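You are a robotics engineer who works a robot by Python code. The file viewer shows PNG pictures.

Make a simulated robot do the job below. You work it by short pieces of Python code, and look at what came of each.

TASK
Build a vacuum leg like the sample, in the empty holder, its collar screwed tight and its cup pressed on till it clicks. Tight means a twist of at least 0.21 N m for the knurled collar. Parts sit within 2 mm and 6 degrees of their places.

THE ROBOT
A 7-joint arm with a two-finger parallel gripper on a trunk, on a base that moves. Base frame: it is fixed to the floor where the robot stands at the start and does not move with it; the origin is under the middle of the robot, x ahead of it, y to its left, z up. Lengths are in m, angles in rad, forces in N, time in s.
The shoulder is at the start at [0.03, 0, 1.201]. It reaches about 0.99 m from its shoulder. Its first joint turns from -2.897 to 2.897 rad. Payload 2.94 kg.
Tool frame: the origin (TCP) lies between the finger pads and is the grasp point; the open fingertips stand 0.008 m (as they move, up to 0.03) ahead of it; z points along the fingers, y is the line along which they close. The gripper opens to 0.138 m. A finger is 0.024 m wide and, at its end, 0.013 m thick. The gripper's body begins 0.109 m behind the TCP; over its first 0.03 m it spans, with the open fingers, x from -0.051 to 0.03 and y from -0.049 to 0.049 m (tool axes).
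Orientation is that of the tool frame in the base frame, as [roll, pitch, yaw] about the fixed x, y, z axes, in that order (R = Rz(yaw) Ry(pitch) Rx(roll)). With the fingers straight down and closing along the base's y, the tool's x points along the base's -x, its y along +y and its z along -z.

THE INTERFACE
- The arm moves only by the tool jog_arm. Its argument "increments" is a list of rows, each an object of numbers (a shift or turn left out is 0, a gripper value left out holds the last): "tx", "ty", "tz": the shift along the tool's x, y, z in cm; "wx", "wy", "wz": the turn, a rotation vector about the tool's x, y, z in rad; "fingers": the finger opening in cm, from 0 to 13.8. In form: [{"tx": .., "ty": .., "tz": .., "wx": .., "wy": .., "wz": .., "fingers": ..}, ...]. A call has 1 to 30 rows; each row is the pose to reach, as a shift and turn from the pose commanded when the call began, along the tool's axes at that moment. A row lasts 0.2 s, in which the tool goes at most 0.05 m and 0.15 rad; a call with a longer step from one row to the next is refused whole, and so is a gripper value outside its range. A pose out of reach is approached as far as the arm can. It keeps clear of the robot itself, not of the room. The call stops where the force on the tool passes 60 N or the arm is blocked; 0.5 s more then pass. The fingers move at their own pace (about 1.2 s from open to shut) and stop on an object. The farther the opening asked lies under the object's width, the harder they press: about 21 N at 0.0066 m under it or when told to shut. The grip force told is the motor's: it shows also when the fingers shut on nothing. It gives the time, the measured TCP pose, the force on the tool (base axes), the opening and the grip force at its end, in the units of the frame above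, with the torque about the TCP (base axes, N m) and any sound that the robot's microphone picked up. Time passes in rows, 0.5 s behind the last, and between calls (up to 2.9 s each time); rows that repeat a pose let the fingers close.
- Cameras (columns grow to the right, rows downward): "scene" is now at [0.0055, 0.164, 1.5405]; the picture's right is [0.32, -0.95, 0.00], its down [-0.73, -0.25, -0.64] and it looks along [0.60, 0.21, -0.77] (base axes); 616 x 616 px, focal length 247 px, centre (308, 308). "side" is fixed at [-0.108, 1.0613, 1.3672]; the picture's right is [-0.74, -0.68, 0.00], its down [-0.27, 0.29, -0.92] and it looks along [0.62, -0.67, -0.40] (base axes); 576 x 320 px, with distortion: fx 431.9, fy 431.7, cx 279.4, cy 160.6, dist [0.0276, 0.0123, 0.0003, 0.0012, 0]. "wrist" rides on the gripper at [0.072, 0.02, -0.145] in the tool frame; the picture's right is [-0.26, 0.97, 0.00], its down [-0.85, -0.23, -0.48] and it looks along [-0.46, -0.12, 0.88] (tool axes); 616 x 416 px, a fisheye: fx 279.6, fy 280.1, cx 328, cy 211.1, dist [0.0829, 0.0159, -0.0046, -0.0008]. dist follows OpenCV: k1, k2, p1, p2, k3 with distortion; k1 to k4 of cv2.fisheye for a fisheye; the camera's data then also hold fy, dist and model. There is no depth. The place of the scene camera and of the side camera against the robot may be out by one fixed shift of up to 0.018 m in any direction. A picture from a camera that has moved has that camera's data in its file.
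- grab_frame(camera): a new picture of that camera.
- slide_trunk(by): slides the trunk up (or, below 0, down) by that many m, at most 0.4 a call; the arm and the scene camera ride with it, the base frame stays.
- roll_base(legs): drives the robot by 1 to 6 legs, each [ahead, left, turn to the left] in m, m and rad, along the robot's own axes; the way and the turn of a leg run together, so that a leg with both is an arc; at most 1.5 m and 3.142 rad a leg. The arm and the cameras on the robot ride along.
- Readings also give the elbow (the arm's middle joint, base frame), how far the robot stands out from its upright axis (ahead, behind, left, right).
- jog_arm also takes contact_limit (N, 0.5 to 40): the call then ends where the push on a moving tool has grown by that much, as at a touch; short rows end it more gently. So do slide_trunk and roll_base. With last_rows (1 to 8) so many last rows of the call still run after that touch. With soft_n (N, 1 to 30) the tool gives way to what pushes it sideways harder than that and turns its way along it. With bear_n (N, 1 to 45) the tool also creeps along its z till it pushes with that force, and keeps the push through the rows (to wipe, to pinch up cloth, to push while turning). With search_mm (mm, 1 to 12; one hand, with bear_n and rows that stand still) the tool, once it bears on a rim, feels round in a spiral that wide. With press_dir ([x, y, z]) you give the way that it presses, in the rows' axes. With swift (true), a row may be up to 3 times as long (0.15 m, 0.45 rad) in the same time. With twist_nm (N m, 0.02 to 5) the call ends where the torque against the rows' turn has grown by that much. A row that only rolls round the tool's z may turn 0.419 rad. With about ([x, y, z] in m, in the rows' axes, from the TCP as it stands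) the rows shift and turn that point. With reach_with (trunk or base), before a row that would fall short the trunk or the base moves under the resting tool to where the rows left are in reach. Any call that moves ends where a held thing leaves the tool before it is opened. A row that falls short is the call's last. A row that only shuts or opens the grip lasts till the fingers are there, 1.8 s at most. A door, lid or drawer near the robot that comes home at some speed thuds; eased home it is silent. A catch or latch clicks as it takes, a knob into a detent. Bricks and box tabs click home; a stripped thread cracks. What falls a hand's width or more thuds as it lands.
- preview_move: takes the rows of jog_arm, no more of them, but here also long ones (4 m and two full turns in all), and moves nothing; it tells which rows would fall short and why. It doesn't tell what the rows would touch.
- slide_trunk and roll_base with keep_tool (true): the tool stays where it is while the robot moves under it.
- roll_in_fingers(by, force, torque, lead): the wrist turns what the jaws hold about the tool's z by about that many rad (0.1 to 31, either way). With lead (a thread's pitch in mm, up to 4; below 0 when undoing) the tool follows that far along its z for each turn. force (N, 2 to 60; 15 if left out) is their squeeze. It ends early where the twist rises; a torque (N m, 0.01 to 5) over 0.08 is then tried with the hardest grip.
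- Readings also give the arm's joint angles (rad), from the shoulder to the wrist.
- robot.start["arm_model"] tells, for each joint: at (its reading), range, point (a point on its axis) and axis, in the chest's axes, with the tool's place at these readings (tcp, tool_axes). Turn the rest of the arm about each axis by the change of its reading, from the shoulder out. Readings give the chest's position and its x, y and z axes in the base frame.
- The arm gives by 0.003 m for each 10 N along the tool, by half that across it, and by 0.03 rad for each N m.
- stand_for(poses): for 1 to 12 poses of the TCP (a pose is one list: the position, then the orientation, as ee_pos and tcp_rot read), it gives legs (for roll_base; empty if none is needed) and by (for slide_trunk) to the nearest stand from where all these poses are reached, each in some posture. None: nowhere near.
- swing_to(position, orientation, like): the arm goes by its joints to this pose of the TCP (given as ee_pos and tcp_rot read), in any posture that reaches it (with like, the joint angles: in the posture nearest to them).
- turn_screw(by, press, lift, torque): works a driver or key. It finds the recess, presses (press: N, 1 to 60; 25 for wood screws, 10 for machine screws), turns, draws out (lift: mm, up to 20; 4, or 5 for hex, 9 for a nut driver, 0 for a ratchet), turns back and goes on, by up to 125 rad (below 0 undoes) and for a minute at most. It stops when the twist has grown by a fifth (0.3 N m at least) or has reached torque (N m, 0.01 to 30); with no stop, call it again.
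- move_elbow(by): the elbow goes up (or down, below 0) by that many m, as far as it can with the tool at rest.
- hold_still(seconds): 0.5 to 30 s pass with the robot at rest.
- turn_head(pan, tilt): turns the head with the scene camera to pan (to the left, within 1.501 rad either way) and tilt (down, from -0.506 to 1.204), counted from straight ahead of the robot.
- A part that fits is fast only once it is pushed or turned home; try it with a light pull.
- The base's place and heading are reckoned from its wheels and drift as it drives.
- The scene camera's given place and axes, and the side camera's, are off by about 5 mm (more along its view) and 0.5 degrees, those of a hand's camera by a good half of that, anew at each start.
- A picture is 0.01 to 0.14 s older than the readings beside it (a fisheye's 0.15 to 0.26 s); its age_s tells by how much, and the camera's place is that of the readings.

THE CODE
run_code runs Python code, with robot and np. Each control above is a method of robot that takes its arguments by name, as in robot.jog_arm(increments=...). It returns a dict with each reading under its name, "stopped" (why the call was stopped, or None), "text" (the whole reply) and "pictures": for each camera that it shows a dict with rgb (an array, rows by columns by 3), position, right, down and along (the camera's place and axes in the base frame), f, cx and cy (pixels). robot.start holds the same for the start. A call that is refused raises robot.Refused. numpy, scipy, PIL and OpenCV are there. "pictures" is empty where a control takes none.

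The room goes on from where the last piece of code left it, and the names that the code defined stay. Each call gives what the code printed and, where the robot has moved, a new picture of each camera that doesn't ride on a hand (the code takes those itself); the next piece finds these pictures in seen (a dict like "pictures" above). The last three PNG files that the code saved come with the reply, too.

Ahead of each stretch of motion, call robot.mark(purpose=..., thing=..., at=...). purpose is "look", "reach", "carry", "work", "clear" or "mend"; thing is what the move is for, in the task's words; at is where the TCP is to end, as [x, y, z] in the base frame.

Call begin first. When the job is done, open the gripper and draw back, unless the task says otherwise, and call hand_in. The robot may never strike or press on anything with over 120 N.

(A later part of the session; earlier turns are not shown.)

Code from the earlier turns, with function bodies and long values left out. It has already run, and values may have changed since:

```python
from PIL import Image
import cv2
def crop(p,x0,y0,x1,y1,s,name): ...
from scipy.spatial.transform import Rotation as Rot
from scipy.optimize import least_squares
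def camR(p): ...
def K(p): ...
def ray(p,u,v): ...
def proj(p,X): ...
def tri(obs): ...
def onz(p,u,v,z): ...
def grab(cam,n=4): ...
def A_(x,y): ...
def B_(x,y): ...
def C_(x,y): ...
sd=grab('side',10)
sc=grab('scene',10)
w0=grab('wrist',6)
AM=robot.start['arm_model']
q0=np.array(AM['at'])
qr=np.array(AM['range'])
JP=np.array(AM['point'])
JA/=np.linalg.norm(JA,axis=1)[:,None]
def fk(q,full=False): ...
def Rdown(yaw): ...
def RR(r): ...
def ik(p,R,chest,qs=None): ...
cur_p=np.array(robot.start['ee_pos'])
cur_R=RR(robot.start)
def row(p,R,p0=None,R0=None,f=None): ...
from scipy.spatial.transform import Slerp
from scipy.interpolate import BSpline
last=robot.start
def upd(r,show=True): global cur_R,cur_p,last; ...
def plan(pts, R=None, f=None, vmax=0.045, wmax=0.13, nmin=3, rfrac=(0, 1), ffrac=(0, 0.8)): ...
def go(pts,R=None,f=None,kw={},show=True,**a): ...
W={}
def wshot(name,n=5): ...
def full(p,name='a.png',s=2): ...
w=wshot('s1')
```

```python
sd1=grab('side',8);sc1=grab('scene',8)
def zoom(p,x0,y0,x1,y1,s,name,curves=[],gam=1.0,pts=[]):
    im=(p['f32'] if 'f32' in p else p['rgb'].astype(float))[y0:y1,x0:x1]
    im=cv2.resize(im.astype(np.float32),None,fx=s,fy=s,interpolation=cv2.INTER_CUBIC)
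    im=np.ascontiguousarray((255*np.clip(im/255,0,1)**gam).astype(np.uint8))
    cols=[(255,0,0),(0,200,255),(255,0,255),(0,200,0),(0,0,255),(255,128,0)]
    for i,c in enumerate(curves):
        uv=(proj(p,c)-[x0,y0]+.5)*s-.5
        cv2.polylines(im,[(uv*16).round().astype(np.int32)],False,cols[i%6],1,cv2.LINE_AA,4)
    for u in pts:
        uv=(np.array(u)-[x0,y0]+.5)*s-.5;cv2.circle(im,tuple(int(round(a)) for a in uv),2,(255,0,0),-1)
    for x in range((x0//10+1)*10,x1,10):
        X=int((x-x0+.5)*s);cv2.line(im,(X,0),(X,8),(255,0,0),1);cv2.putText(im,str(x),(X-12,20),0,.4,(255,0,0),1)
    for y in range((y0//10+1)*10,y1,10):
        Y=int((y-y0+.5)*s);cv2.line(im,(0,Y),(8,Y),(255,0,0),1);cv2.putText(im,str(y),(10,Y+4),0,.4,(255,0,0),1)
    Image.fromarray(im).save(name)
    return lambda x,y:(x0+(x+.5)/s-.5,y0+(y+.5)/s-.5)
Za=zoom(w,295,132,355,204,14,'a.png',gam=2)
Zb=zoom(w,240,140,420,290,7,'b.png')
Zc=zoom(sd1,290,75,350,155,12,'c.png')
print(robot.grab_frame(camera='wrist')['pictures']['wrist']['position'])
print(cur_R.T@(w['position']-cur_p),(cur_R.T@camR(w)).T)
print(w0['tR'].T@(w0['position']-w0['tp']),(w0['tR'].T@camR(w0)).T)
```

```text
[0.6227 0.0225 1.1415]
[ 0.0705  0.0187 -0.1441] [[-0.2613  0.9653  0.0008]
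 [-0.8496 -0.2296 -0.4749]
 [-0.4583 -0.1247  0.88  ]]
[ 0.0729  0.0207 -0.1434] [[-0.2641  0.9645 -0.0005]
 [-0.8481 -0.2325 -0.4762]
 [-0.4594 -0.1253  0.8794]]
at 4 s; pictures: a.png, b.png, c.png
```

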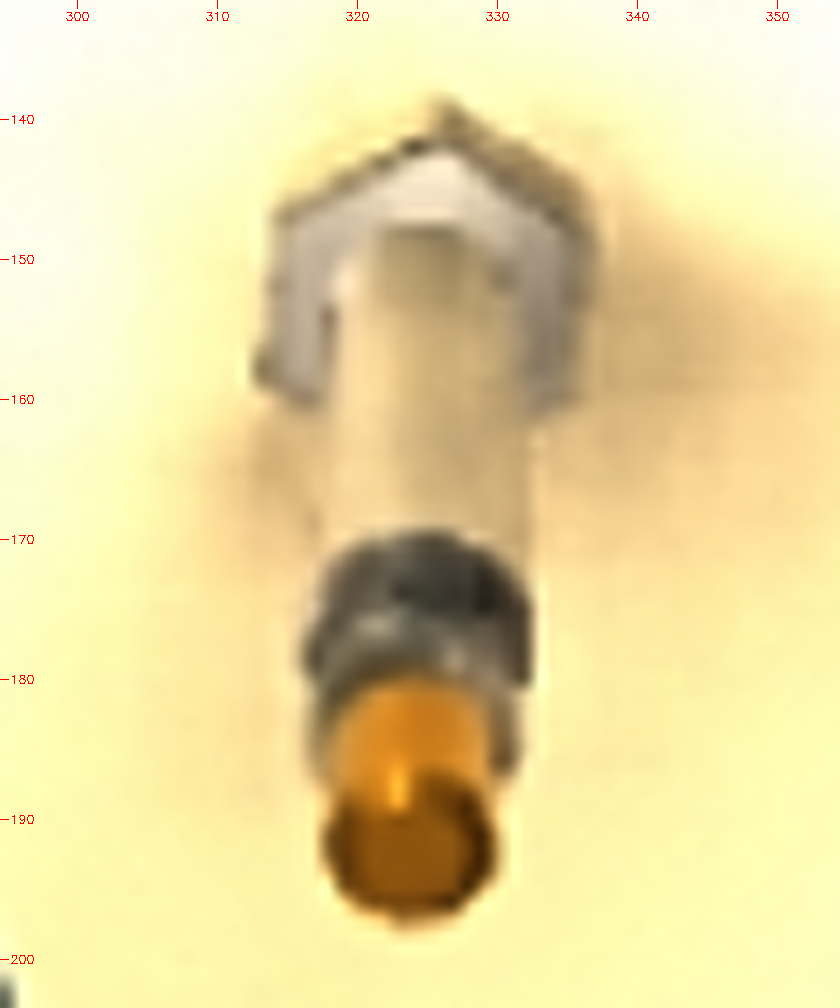

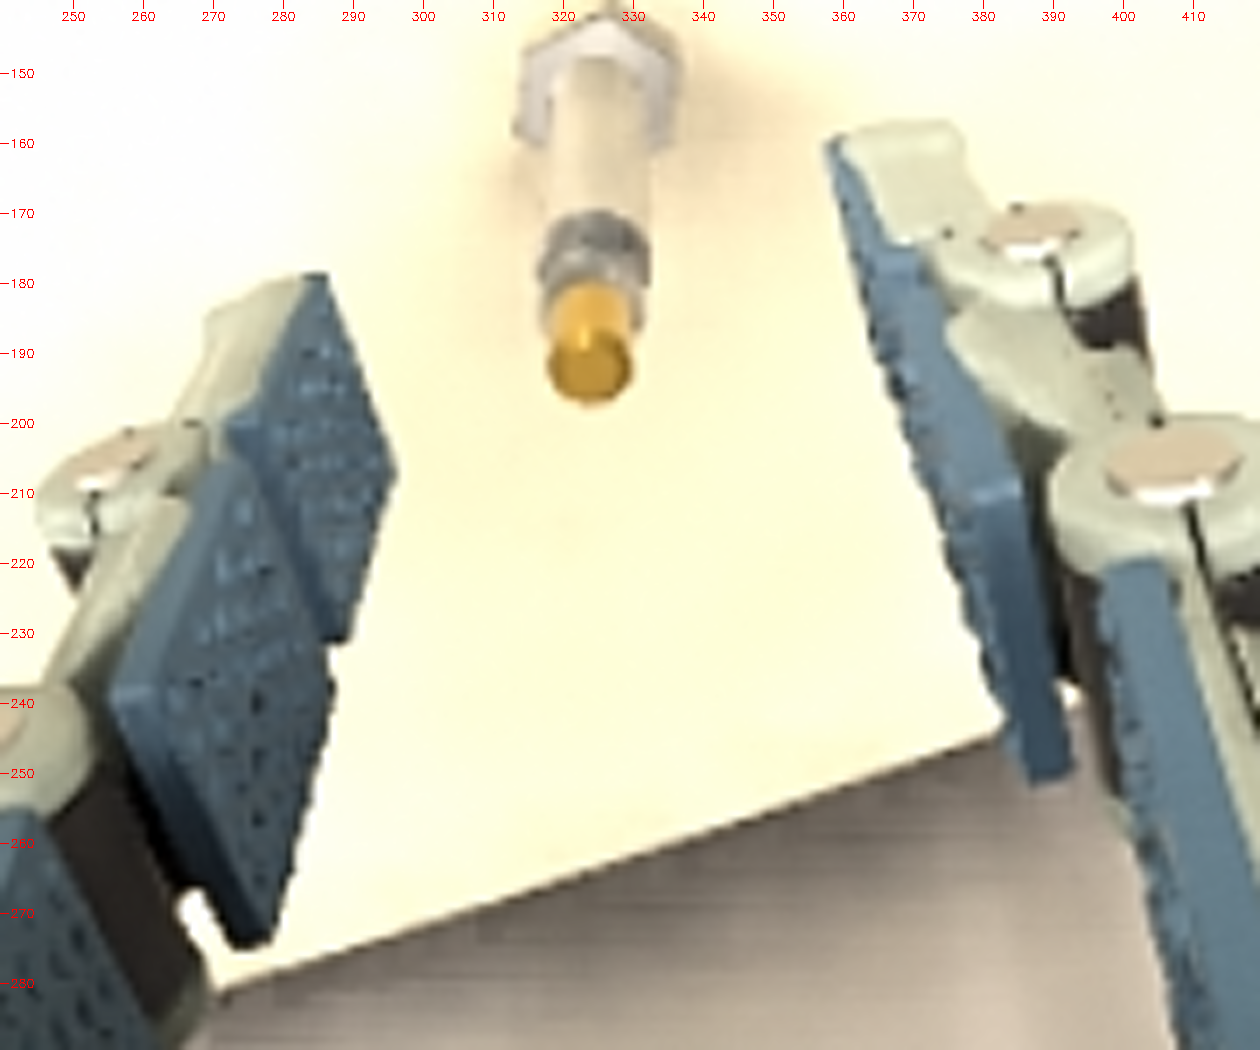

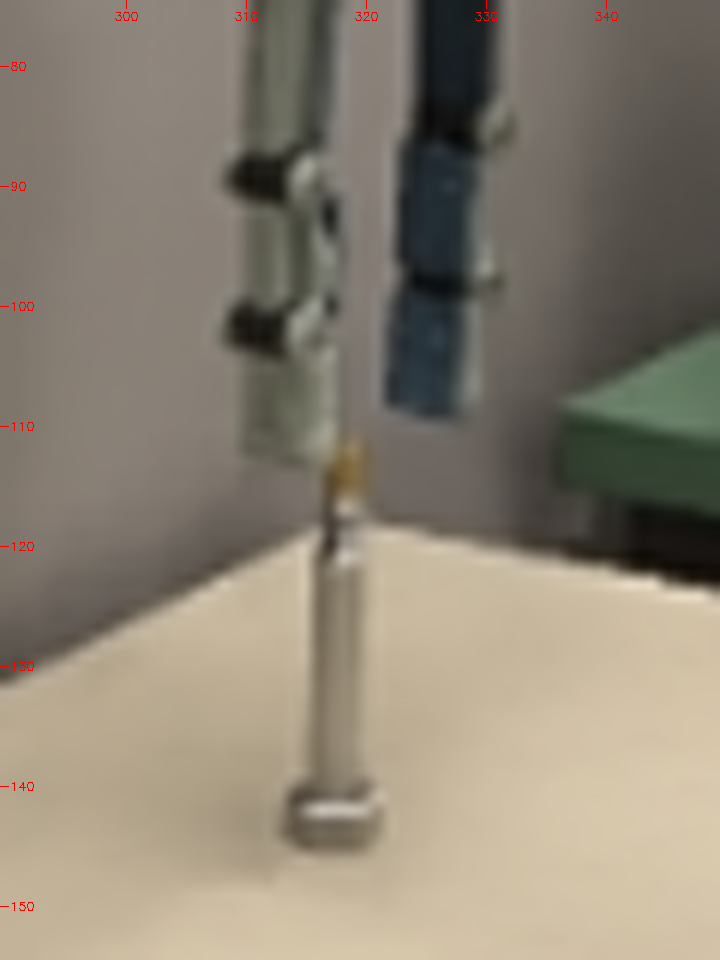

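```python
print(robot.start['text'])
for r,p in [(robot.start,w0),(last,w)]:
    a,b=fk(r['joint angles']);a=a+r['chest position']
    print(a,Rot.from_matrix(b@Rdown(0).T).as_rotvec(),r['ee_pos'],Rot.from_matrix(RR(r)@Rdown(0).T).as_rotvec())
    print('  cam in fk tool',b.T@(p['position']-a),Rot.from_matrix(b.T@camR(p)).as_rotvec())
CT=np.array([0.072,0.02,-0.145]);CR=Rdown(0).T@camR(w0)
def toolcam(p):
    q=dict(p);q['position']=CT.copy();q['right'],q['down'],q['along']=CR.T;return q
tc=toolcam(w)
def ony(p,u,v,y):
    o,d=ray(p,u,v);return o+d*(y-o[1])/d[1]
for xy in [(327,274),(398,472),(349,640),(262,428),(160,700),(272,942)]: print(xy,ony(tc,*Zb(*xy),-0.025))
def onx(p,u,v,x):
    o,d=ray(p,u,v);return o+d*(x-o[0])/d[0]
for xy in [(327,274),(823,143),(262,428),(870,258),(160,700),(970,497)]: print(xy,onx(tc,*Zb(*xy),0.012))
print('top',tri([(w,*Za(410,850)),(sd1,*Zc(347,445))]))
print('head',tri([(w,*Za(425,300)),(sd1,*Zc(332,797))]))
for xy in [(440,147),(280,220),(262,375),(578,240),(572,398)]: print(onz(w,*Za(*xy),0.857))
```

```text
time_s: 0.0
ee_pos: [0.0844, 0.408, 1.1358]
tcp_rot: [3.142, 0.0, -3.141]
ft_force: [0.1, 0.2, -0.1]
torque: [-0.02, 0.0, 0.01]
gripper_width: 0.1379
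gripper_force: 0.1
joint angles: [-0.726, 0.222, 0.806, 1.929, -0.182, 1.065, 1.609]
elbow: [0.0902, 0.0829, 1.5497]
trunk travel left (down, up): [-0.421, 0.033]
robot x, y, heading: [0.0008, 0.0018, 0.002]
stands out: [0.283, 0.283, 0.502, 0.283]
chest position: [0.0, -0.0002, 1.2018]
chest axes: [[1.0, 0.0, 0.0], [0.0, 1.0, 0.0], [0.0, 0.0, 1.0]]
head pan, tilt: [0.328, 0.88]
[0.084  0.4085 1.1355] [-0.0003  0.0006 -0.0005] [0.0844, 0.408, 1.1358] [-0.0004 -0.      0.0006]
  cam in fk tool [ 0.0726  0.0201 -0.1436] [-0.3482 -0.4548  1.7944]
[0.6933 0.0031 0.998 ] [0.0028 0.0042 0.0043] [0.6928, 0.0044, 0.9971] [0.0026 0.003  0.0026]
  cam in fk tool [ 0.0711  0.0202 -0.1432] [-0.3466 -0.4548  1.7941]
(327, 274) [ 0.0127 -0.025   0.0277]
(398, 472) [-0.0092 -0.025   0.0274]
(349, 640) [-0.0069 -0.025  -0.0071]
(262, 428) [ 0.014  -0.025  -0.0078]
(160, 700) [ 0.0146 -0.025  -0.0465]
(272, 942) [-0.0053 -0.025  -0.0469]
(327, 274) [ 0.012  -0.0256  0.0298]
(823, 143) [0.012  0.0234 0.0304]
(262, 428) [ 0.012  -0.0266 -0.0031]
(870, 258) [0.012  0.0244 0.0003]
(160, 700) [ 0.012  -0.027  -0.0421]
(970, 497) [ 0.012   0.0259 -0.0405]
top (array([ 0.7012, -0.0017,  0.959 ]), [0.0004, 0.0004])
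head (array([ 0.7017, -0.0019,  0.8583]), [0.0002, 0.0002])
[0.6912 0.0022 0.857 ]
[ 0.6935 -0.0107  0.857 ]
[ 0.7047 -0.0153  0.857 ]
[0.7007 0.0103 0.857 ]
[0.7126 0.0068 0.857 ]
at 4 s; pictures: none, as the robot has not moved
```

```python
def campose(p):
    R=camR(p)@CR.T;return np.array(p['position'])-R@CT,R
def rv(R,yaw=0): return Rot.from_matrix(R@Rdown(yaw).T).as_rotvec()
cmd_p=np.array([0.0838,0.4085,1.1357])+np.array([0.695,0.002,1.0])-np.array(robot.start['ee_pos']);cmd_R=Rdown(0)
print(campose(w)[0],rv(campose(w)[1]),cmd_p)
def gc(pts,R=None,f=None,kw={},show=True,**a):
    # move in terms of the tracked commanded pose
    global cur_p,cur_R,cmd_p,cmd_R
    mp,mR=cur_p,cur_R
    cur_p,cur_R=cmd_p.copy(),cmd_R.copy();R=cmd_R if R is None else R
    try: r=go(pts,R,f,kw,show,**a)
    except Exception: cur_p,cur_R=mp,mR;raise
    cmd_p,cmd_R=np.array(pts[-1],float),R
    return r
def status(p):
    a,b=fk(last['joint angles']);Cx=np.array(last['chest axes']).T;a=Cx@a+last['chest position'];b=Cx@b
    c,d=campose(p)
    for n,x,R in [('ee',cur_p,cur_R),('fk',a,b),('cam',c,d)]: print(n,x,((x-cmd_p)*1000).round(1),(Rot.from_matrix(R@cmd_R.T).as_rotvec()*1000).round(1))
robot.mark(purpose='reach',thing='stem of the vacuum leg',at=[0.7015,-0.0015,0.915])
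gc([[0.7015,-0.0015,0.98],[0.7015,-0.0015,0.917]],f=2.6)
w=wshot('s2');status(w)
Za=zoom(w,280,140,380,290,7,'a.png',gam=1.5)
sd2=grab('side',8);Zc=zoom(sd2,290,75,350,155,12,'c.png')
```

```text
[0.6941 0.0032 0.9961] [0.0021 0.0047 0.005 ] [0.6944 0.0025 0.9999]
time_s: 5.6
ee_pos: [0.6997, -0.0011, 0.9136]
tcp_rot: [-3.137, -0.003, 3.139]
ft_force: [-0.2, 0.1, 0.0]
torque: [-0.03, 0.0, 0.02]
gripper_width: 0.026
gripper_force: 0.1
joint angles: [0.136, 1.18, 0.326, 0.878, -0.337, 1.129, 0.145]
elbow: [0.3749, -0.0375, 1.3104]
joints allow a turn about the tool's z of: [3.142, -3.316]
trunk travel left (down, up): [-0.421, 0.033]
robot x, y, heading: [0.0008, 0.0018, 0.002]
stands out: [0.752, 0.283, 0.283, 0.283]
chest position: [0.0, -0.0002, 1.2017]
chest axes: [[1.0, 0.0, 0.0], [0.0, 1.0, 0.0], [0.0, 0.0, 1.0]]
head pan, tilt: [0.328, 0.88]
ee [ 0.6997 -0.0011  0.9136] [-1.8  0.4 -3.4] [-4.6  3.  -2.6]
fk [ 0.7007 -0.0019  0.9153] [-0.8 -0.4 -1.7] [-2.9  3.1 -3.3]
cam [ 0.7006 -0.0018  0.9155] [-0.9 -0.3 -1.5] [-4.3  2.6 -0.4]
at 6 s; pictures: scene, side, a.png, c.png
```

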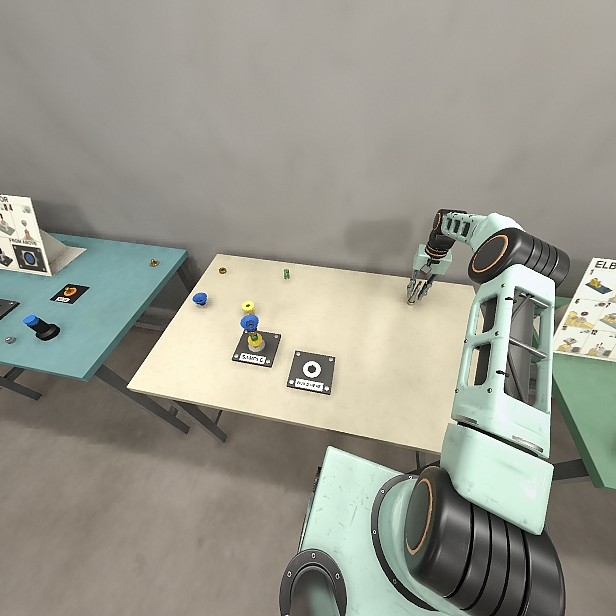

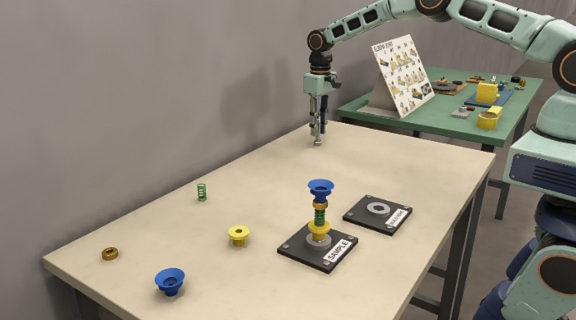

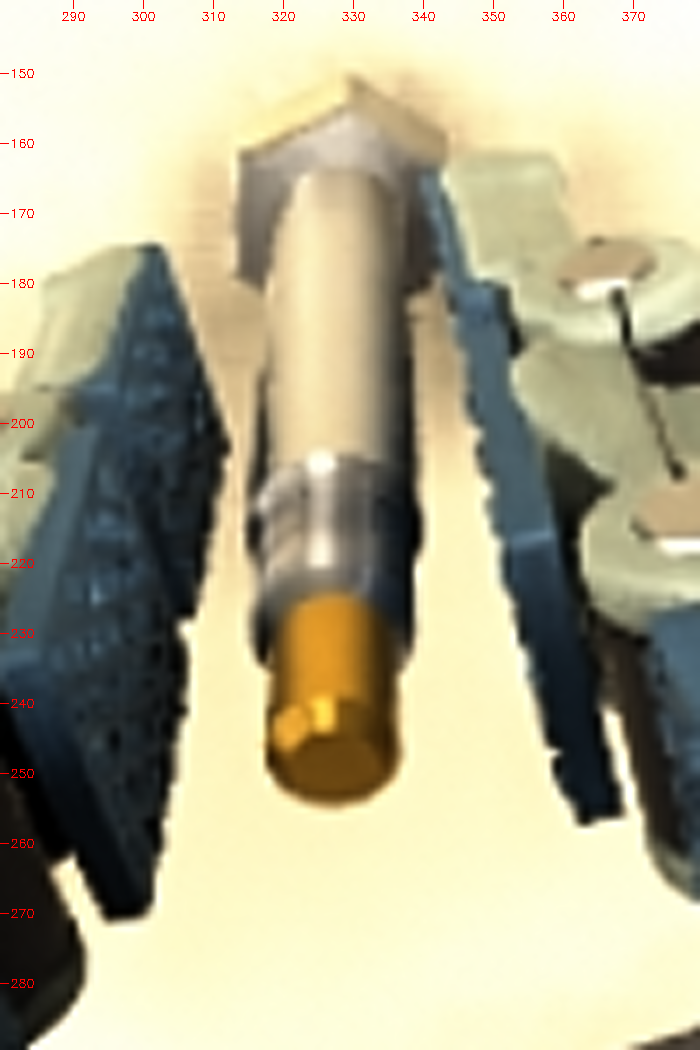

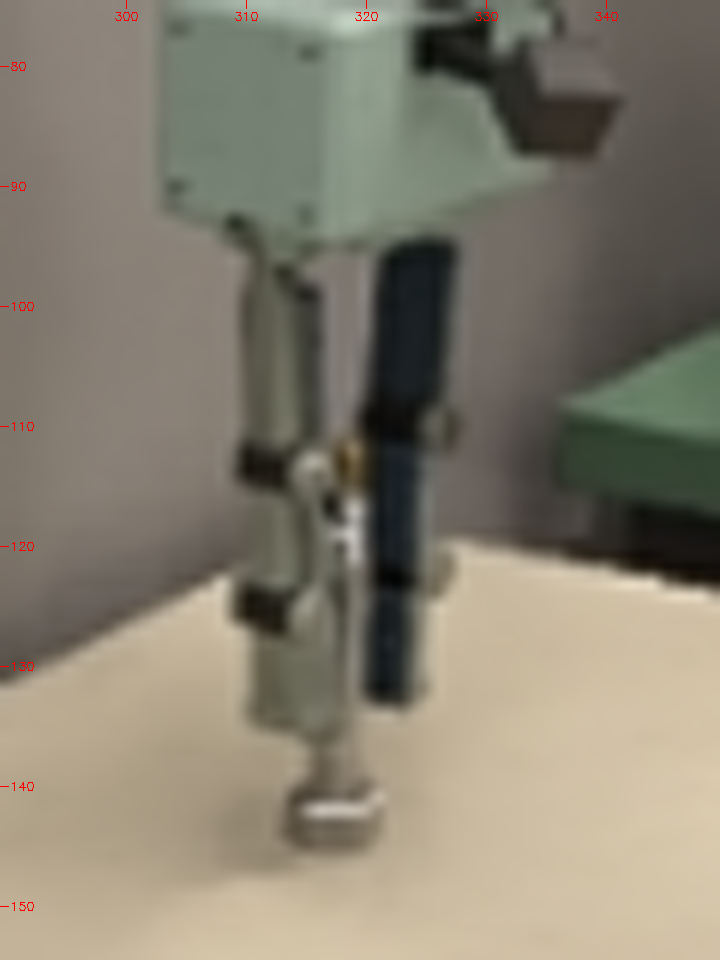

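```python
def best(r,p):
    a,b=fk(r['joint angles']);Cx=np.array(r['chest axes']).T;a=Cx@a+r['chest position'];b=Cx@b
    c,d=campose(p)
    return 0.6*a+0.2*np.array(r['ee_pos'])+0.2*c, Rot.from_matrix([b,RR(r),d]).mean([.6,.2,.2]).as_matrix()
CTc=CT.copy();CRc=CR.copy()
def bc(p):
    q=dict(p);q['position']=p['bp']+p['bR']@CTc;q['right'],q['down'],q['along']=(p['bR']@CRc).T;return q
def toolcam(p):
    q=dict(p);q['position']=CTc.copy();q['right'],q['down'],q['along']=CRc.T;return q
def wshot(name,n=5):
    robot.grab_frame(camera='wrist')
    p=grab('wrist',n);p['r']={k:v for k,v in last.items() if k!='pictures'};p['bp'],p['bR']=best(last,p);p['gw']=last['gripper_width'];W[name]=p;return p
w['bp'],w['bR']=best(last,w);w0['bp'],w0['bR']=best(robot.start,w0)
r1={'joint angles':[0.15,1.045,0.36,0.908,-0.325,1.239,0.143],'chest axes':np.eye(3),'chest position':[-0.0001,-0.0002,1.2017],'ee_pos':[0.6928,0.0044,0.9971],'tcp_rot':[3.139,-0.003,-3.139]}
W['s1']['bp'],W['s1']['bR']=best(r1,W['s1'])
Z1=lambda x,y:(295+(x+.5)/14-.5,132+(y+.5)/14-.5)
b1,b2=bc(W['s1']),bc(w)
print(w['bp'])
print('top',tri([(b1,*Z1(410,850)),(b2,*Za(334,765))]),onz(b2,*Za(334,765),0.958),onz(b1,*Z1(410,850),0.958))
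print('vertex',tri([(b1,*Z1(440,147)),(b2,*Za(352,105))]))
for xy in [(352,105),(240,157),(236,275),(447,165)]: print(onz(b2,*Za(*xy),0.857))
tc=toolcam(w)
for xy in [(160,244),(420,166),(125,385),(455,285),(50,650),(510,540)]: print(xy,onx(tc,*Za(*xy),0.0115))
for xy in [(231,445),(197,615),(150,912),(578,824)]: print(xy,onx(tc,*Za(*xy),-0.0115))
def circ(c,r,n=48,a0=0,R=np.eye(3)):
    t=a0+np.linspace(0,2*np.pi,n+1);return np.array(c)+(r*np.stack([np.cos(t),np.sin(t),0*t],1))@R.T
c=np.array([0.7017,-0.0022])
zoom(b2,300,142,360,262,9,'a.png',[circ([*c,0.857],0.0127,6,np.radians(40)),circ([*c,0.845],0.0127,6,np.radians(40)),circ([*c,0.857],0.006),circ([*c,0.925],0.006),circ([*c,0.942],0.005),circ([*c,0.958],0.004)],gam=1.5)
```

```text
[ 0.7005 -0.0017  0.915 ]
top (array([ 0.704 , -0.0024,  0.9529]), [0.0001, 0.0001]) [ 0.7004 -0.0015  0.958 ] [ 0.7018 -0.0017  0.958 ]
vertex (array([ 0.7036, -0.0011,  0.8043]), [0.0002, 0.0002])
[0.6883 0.0032 0.857 ]
[ 0.6907 -0.0101  0.857 ]
[ 0.7038 -0.0144  0.857 ]
[0.6975 0.0114 0.857 ]
(160, 244) [ 0.0115 -0.0144  0.0312]
(420, 166) [0.0115 0.0116 0.0342]
(125, 385) [ 0.0115 -0.0146 -0.0006]
(455, 285) [0.0115 0.0133 0.0028]
(50, 650) [ 0.0115 -0.0157 -0.0399]
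(510, 540) [ 0.0115  0.0145 -0.0397]
(231, 445) [-0.0115 -0.0142  0.0322]
(197, 615) [-0.0115 -0.0156  0.0002]
(150, 912) [-0.0115 -0.0166 -0.0392]
(578, 824) [-0.0115  0.0141 -0.0395]
at 6 s; pictures: a.png
```

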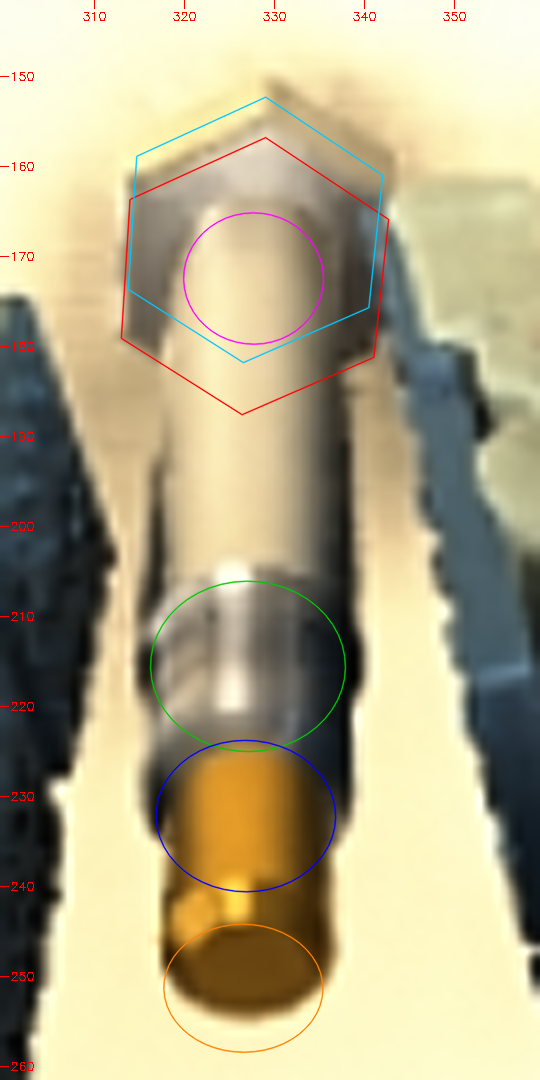

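```python
r=upd(robot.jog_arm(increments=[{'fingers':0.4}]))
w=wshot('s3');status(w)
Za=zoom(w,280,140,380,290,7,'a.png',gam=1.5)
bw0=bc(w0)
V=np.array([onz(bw0,230+(x+.5)/6-.5,200+(y+.5)/6-.5,0.868) for x,y in [(298,376),(322,350),(361,354),(378,386),(355,412),(314,404)]])
c=V.mean(0);print(c,np.degrees(np.arctan2(*(V-c)[:,1::-1].T))%60,np.linalg.norm(V-c,axis=1))
```

```text
time_s: 6.2
ee_pos: [0.6998, -0.001, 0.9137]
tcp_rot: [-3.137, -0.001, 3.139]
ft_force: [-0.1, 0.3, 0.5]
mean force: [0.2, -0.21, 0.11]
torque: [0.01, 0.03, -0.02]
gripper_width: 0.0136
gripper_force: 19.0
joint angles: [0.136, 1.18, 0.326, 0.878, -0.337, 1.129, 0.145]
elbow: [0.3749, -0.0375, 1.3104]
joints allow a turn about the tool's z of: [3.142, -3.316]
trunk travel left (down, up): [-0.421, 0.033]
robot x, y, heading: [0.0008, 0.0018, 0.002]
stands out: [0.752, 0.283, 0.283, 0.283]
chest position: [0.0, -0.0002, 1.2017]
chest axes: [[1.0, 0.0, 0.0], [0.0, 1.0, 0.0], [0.0, 0.0, 1.0]]
head pan, tilt: [0.328, 0.88]
ee [ 0.6998 -0.001   0.9137] [-1.7  0.5 -3.3] [-4.6  1.  -2.6]
fk [ 0.7007 -0.0019  0.9153] [-0.8 -0.4 -1.7] [-2.9  3.1 -3.3]
cam [ 0.7007 -0.0017  0.9155] [-0.8 -0.2 -1.5] [-4.   2.3 -0.3]
[0.3139 0.2632 0.868 ] [7.3993 2.9936 7.5713 5.7719 3.7703 3.4594] [0.0127 0.0128 0.0135 0.0128 0.0136 0.013 ]
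at 6 s; pictures: scene, side, a.png
```

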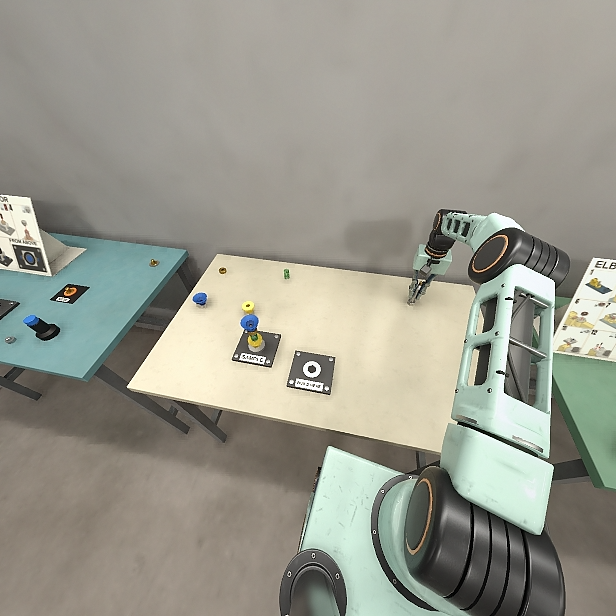

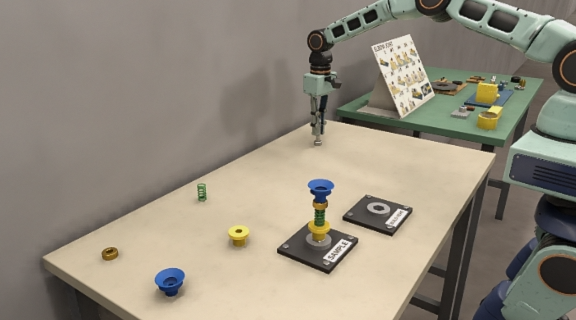

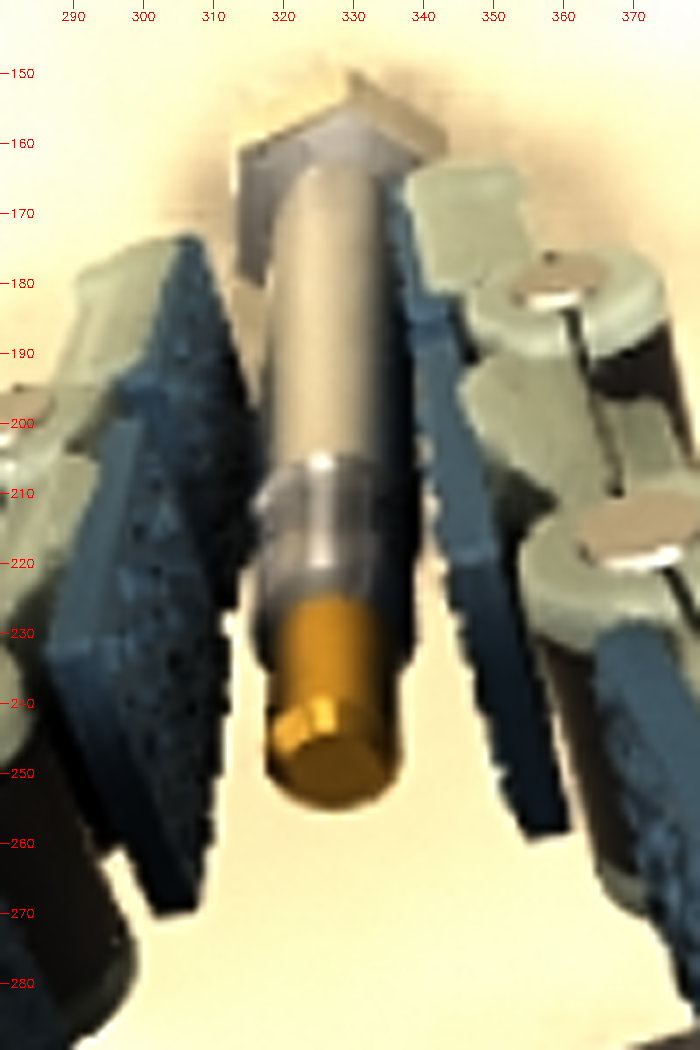

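```python
YH=np.radians(-32.5)
robot.mark(purpose='carry',thing='stem of the vacuum leg',at=[0.314,0.263,0.93])
gc([[0.7015,-0.0015,1.0],[0.55,0.1,1.02],[0.314,0.263,1.0]],Rdown(YH),rfrac=(0.1,1))
w=wshot('h1');status(w);full(w)
Za=zoom(w,250,70,410,270,5,'b.png',gam=1.5)
```

```text
time_s: 9.4
ee_pos: [0.3139, 0.2658, 1.0004]
tcp_rot: [3.137, -0.001, 2.576]
ft_force: [1.0, -0.2, -0.7]
torque: [0.0, -0.06, -0.03]
gripper_width: 0.0136
gripper_force: 19.6
joint angles: [-0.408, 0.351, 0.387, 2.168, -0.209, 0.654, 1.504]
elbow: [0.165, 0.0728, 1.5279]
joints allow a turn about the tool's z of: [2.618, -5.411]
trunk travel left (down, up): [-0.421, 0.033]
robot x, y, heading: [0.0008, 0.0018, 0.002]
stands out: [0.365, 0.283, 0.342, 0.283]
chest position: [0.0013, 0.0002, 1.2022]
chest axes: [[1.0, 0.0, -0.0001], [0.0, 1.0, 0.0], [0.0001, 0.0, 1.0]]
head pan, tilt: [0.328, 0.88]
ee [0.3139 0.2658 1.0004] [-0.1  2.8  0.4] [ 4.4 -1.6  1.6]
fk [0.314  0.2647 1.0008] [0.  1.7 0.8] [4.8 0.3 3. ]
cam [0.3122 0.2652 1.0006] [-1.8  2.2  0.6] [ 5.8 -0.3  4.5]
at 9 s; pictures: scene, side, a.png, b.png
```

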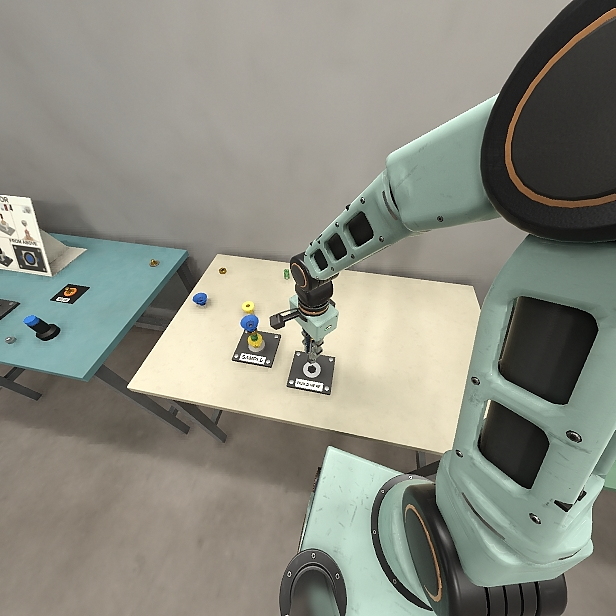

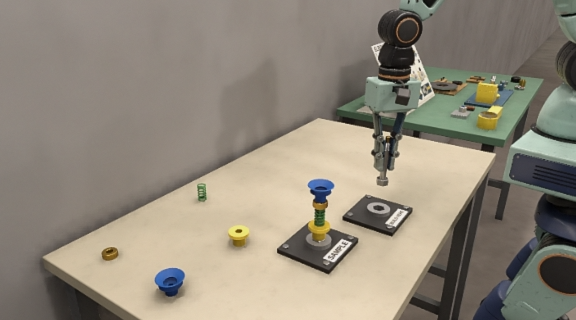

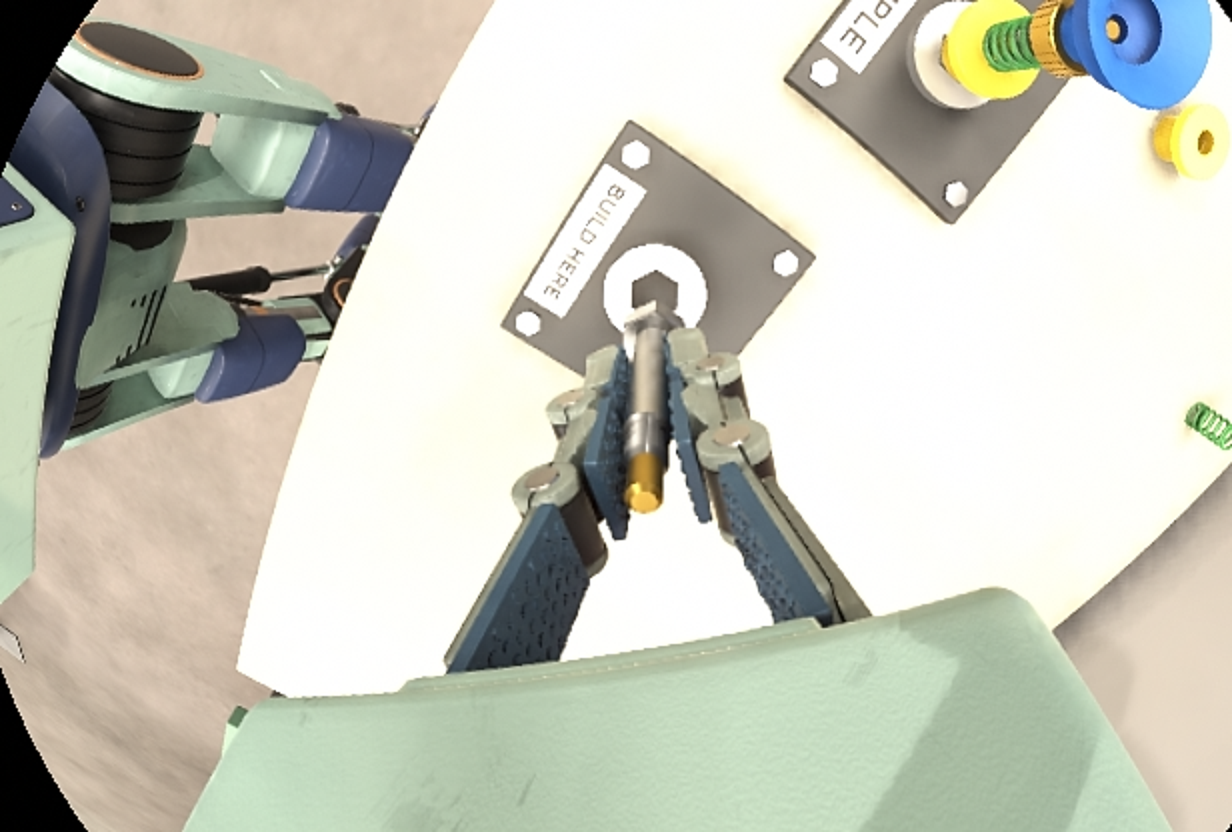

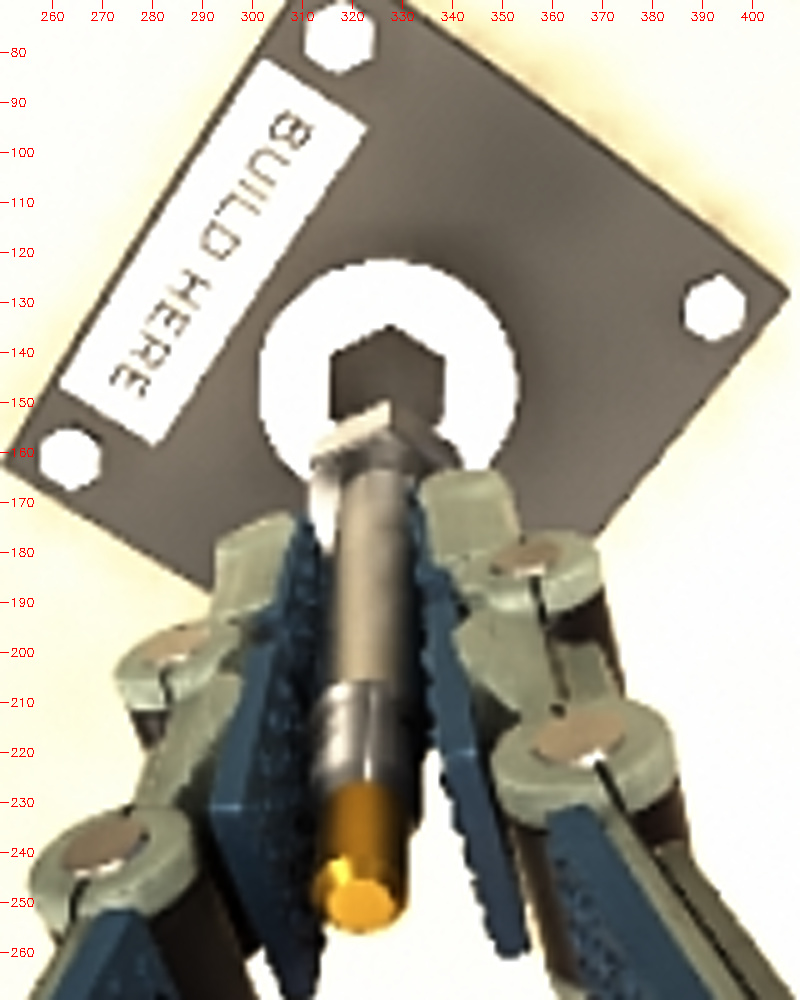

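```python
wa=wshot('h1b',8);print(np.abs(wa['f32']-w['f32']).mean(),cv2.phaseCorrelate(w['f32'][60:150,270:400,1].copy(),wa['f32'][60:150,270:400,1].copy()),wa['age_s'])
from scipy.ndimage import map_coordinates
def edgefit(p,curvefn,x0,chan=None,rng=2.5,iters=3,sign=0,mask=None,minmag=6,verbose=True):
    # curvefn(x)-> (points Nx3, tangents Nx3); pulls the projected points onto picture edges
    im=p['f32'];g=im.mean(2) if chan is None else im@np.array(chan,float)
    x=np.array(x0,float)
    for it in range(iters):
        P,T=curvefn(x);uv=proj(p,P);t=proj(p,P+1e-4*T)-uv;t/=np.linalg.norm(t,axis=1)[:,None];n=np.stack([t[:,1],-t[:,0]],1)
        s=np.arange(-rng,rng+.01,.1);pts=uv[:,None]+s[None,:,None]*n[:,None]
        v=map_coordinates(g,[pts[...,1],pts[...,0]],order=3);d=np.gradient(v,.1,axis=1);d=np.abs(d) if sign==0 else sign*d
        k=d.argmax(1);ok=(d.max(1)>minmag)&(k>0)&(k<len(s)-1)
        if mask is not None: ok&=mask(uv)
        E=uv+s[k][:,None]*n
        sol=least_squares(lambda y:((proj(p,curvefn(y)[0])-E)*n).sum(1)[ok],x,loss='soft_l1',f_scale=.3,x_scale=1e-3);x=sol.x;rng=max(1.5,rng*.7)
    if verbose: print('fit',x,'n',ok.sum(),'rms',np.sqrt(np.mean(sol.fun**2)).round(2))
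    return x,E[ok]
def arc(c,r,a0=0,a1=2*np.pi,n=72):
    t=np.linspace(a0,a1,n,endpoint=False);return np.array(c)+r*np.stack([np.cos(t),np.sin(t),0*t],1),np.stack([-np.sin(t),np.cos(t),0*t],1)
def hexp(c,r,a):
    V=circ(c,r,6,a);P=[];T=[]
    for i in range(6):
        for s in np.linspace(.15,.85,9):P.append(V[i]+(V[i+1]-V[i])*s);T.append((V[i+1]-V[i])/r)
    return np.array(P),np.array(T)
b=bc(wa)
for z in (0.862,0.868):
    x1,E1=edgefit(b,lambda x:arc([x[0],x[1],z],x[2]),[*onz(b,327.5,146,z)[:2],0.027],mask=lambda uv:uv[:,1]<162)
    x0_,E0=edgefit(bc(w0),lambda x:arc([x[0],x[1],z],x[2]),[*onz(bc(w0),286,263,z)[:2],0.027])
x2,E2=edgefit(b,lambda x:hexp([x[0],x[1],z],x[2],x[3]),[x1[0],x1[1],0.0135,0.13],mask=lambda uv:uv[:,1]<150)
print(np.degrees(x2[3]))
zoom(b,290,110,365,180,12,'a.png',[circ([*x1[:2],z],x1[2]),circ([*x2[:2],z],x2[2],6,x2[3])])
zoom(b,440,0,616,100,7,'b.png')
```

```text
2.1405103034985857 ((0.5146269769061291, 0.0046234141887424585), 0.9975541289373571) 0.224
fit [0.3156 0.2625 0.027 ] n 50 rms 0.23
fit [0.3182 0.2605 0.0271] n 72 rms 0.15
fit [0.3145 0.2637 0.0265] n 50 rms 0.23
fit [0.3138 0.2629 0.0267] n 72 rms 0.15
fit [0.3145 0.2636 0.0135 0.1729] n 31 rms 0.11
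9.90479251813491
at 9 s; pictures: a.png, b.png
```

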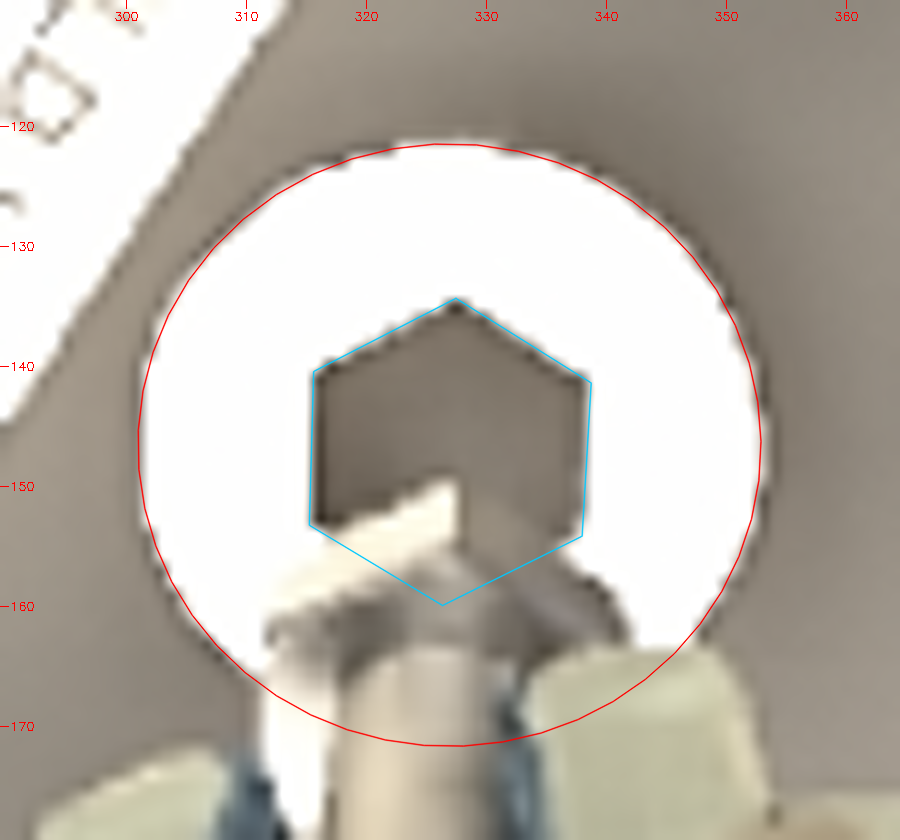

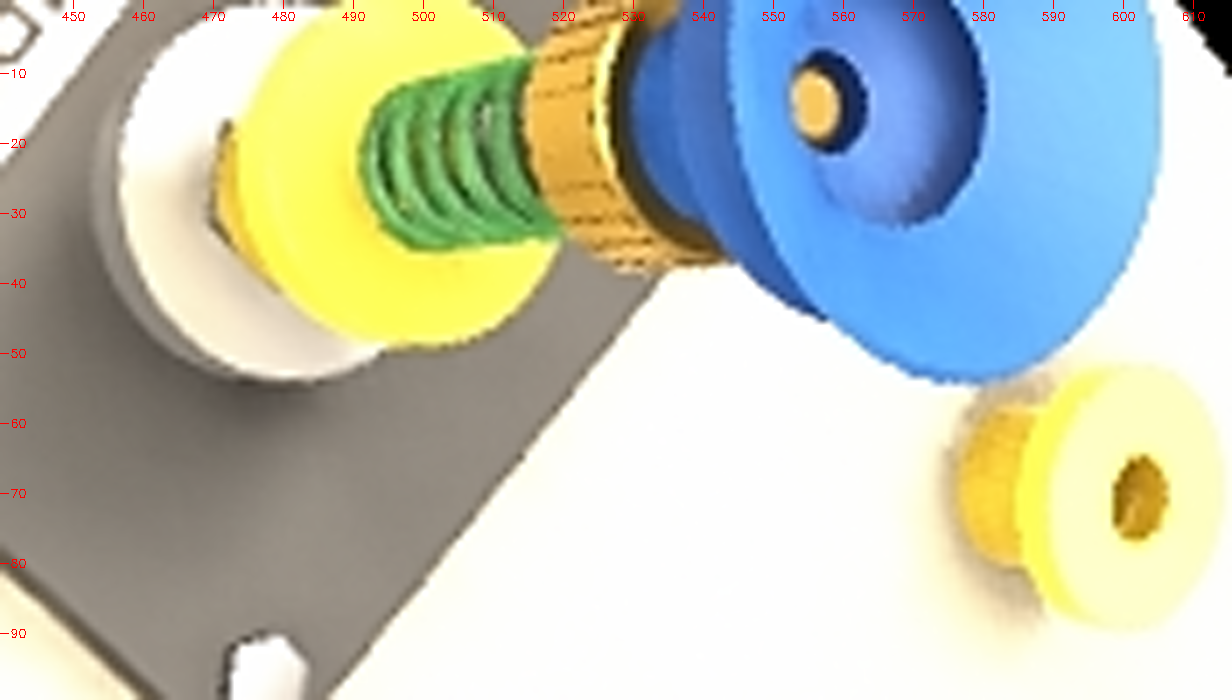

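```python
robot.mark(purpose='carry',thing='stem of the vacuum leg',at=[0.314,0.263,1.0])
r=upd(robot.roll_base(legs=[[-0.008,0.4185,0.131]],keep_tool=True))
w=wshot('h2');status(w);full(w)
```

```text
time_s: 18.2
ee_pos: [0.3122, 0.266, 0.9997]
tcp_rot: [-3.138, 0.0, 2.583]
ft_force: [-0.1, -0.2, -2.8]
torque: [0.01, 0.01, -0.04]
gripper_width: 0.0136
gripper_force: 19.1
joint angles: [0.618, 0.265, 0.037, 2.269, -0.021, 0.609, 0.133]
elbow: [0.1047, 0.3623, 1.5404]
trunk travel left (down, up): [-0.421, 0.032]
robot x, y, heading: [-0.0413, 0.4155, 0.135]
stands out: [0.38, 0.283, 0.283, 0.283]
chest position: [-0.0376, 0.4166, 1.2013]
chest axes: [[0.9906, 0.1369, -0.0002], [-0.1369, 0.9906, 0.0003], [0.0002, -0.0003, 1.0]]
head pan, tilt: [0.328, 0.88]
ee [0.3122 0.266  0.9997] [-1.8  3.  -0.3] [-3.   1.9  8.6]
fk [0.3118 0.2668 0.9999] [-2.2  3.8 -0.1] [-1.3  2.3  6.4]
cam [0.3112 0.2661 0.9998] [-2.8  3.1 -0.2] [-1.4  0.7  8.3]
at 18 s; pictures: scene, side, a.png
```

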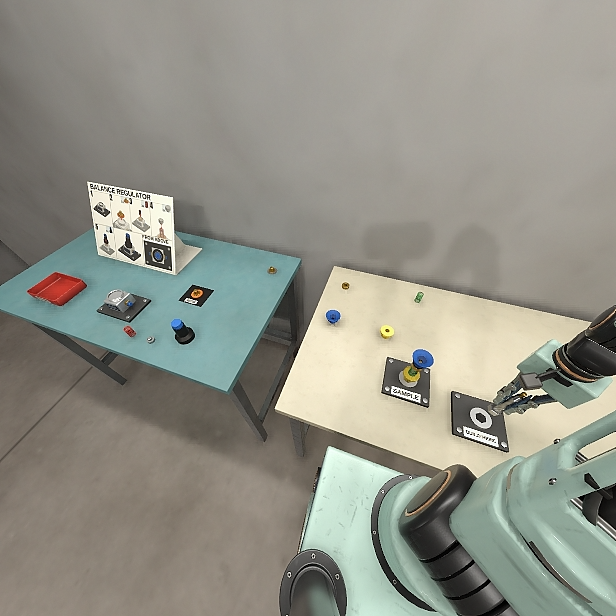

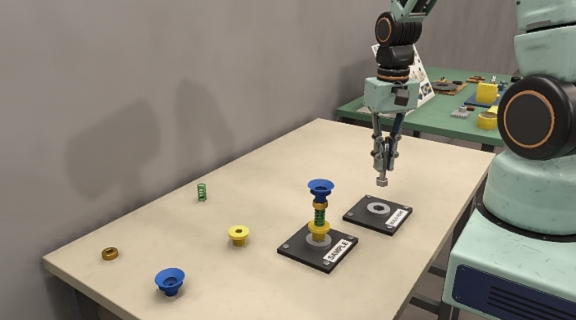

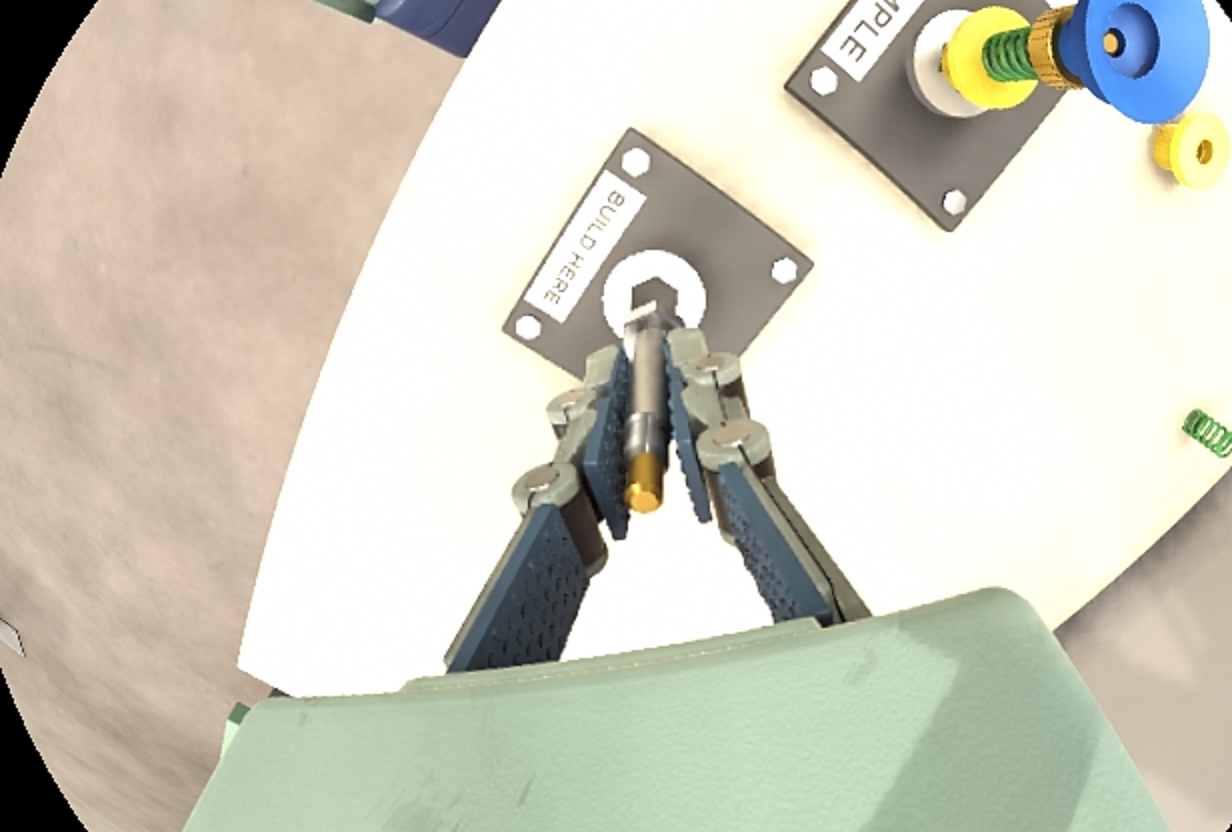

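```python
w=wshot('h2',8);b=bc(w);ZS=0.867
x1,E1=edgefit(b,lambda x:arc([x[0],x[1],ZS],x[2]),[*onz(b,327,149.5,ZS)[:2],0.0266],mask=lambda uv:uv[:,1]<162)
x2,E2=edgefit(b,lambda x:hexp([x[0],x[1],ZS],x[2],x[3]),[x1[0],x1[1],0.0135,0.13],mask=lambda uv:uv[:,1]<152)
print(np.degrees(x2[3]))
# plate heading from its bolts
for uv in [(317.5,80.5),(264,163.5),(392,135)]:
    edgefit(b,lambda x:arc([x[0],x[1],0.859],x[2]),[*onz(b,*uv,0.859)[:2],0.007])
Za=zoom(b,300,120,360,190,14,'a.png')
print(w['bp'],onz(b,327.5,149.5,w['bp'][2]-0.070))
sd3=grab('side',8);Zc=zoom(sd3,350,125,415,225,10,'c.png')
```

```text
fit [0.3141 0.2617 0.0263] n 48 rms 0.27
fit [0.3145 0.2617 0.0135 0.1458] n 30 rms 0.14
8.355375073051366
fit [0.2611 0.3064 0.0067] n 72 rms 0.24
fit [0.2748 0.2034 0.0067] n 72 rms 0.18
fit [0.3539 0.3188 0.0065] n 72 rms 0.31
[0.3118 0.2665 0.9999] [0.3024 0.2763 0.9299]
at 18 s; pictures: a.png, c.png
```

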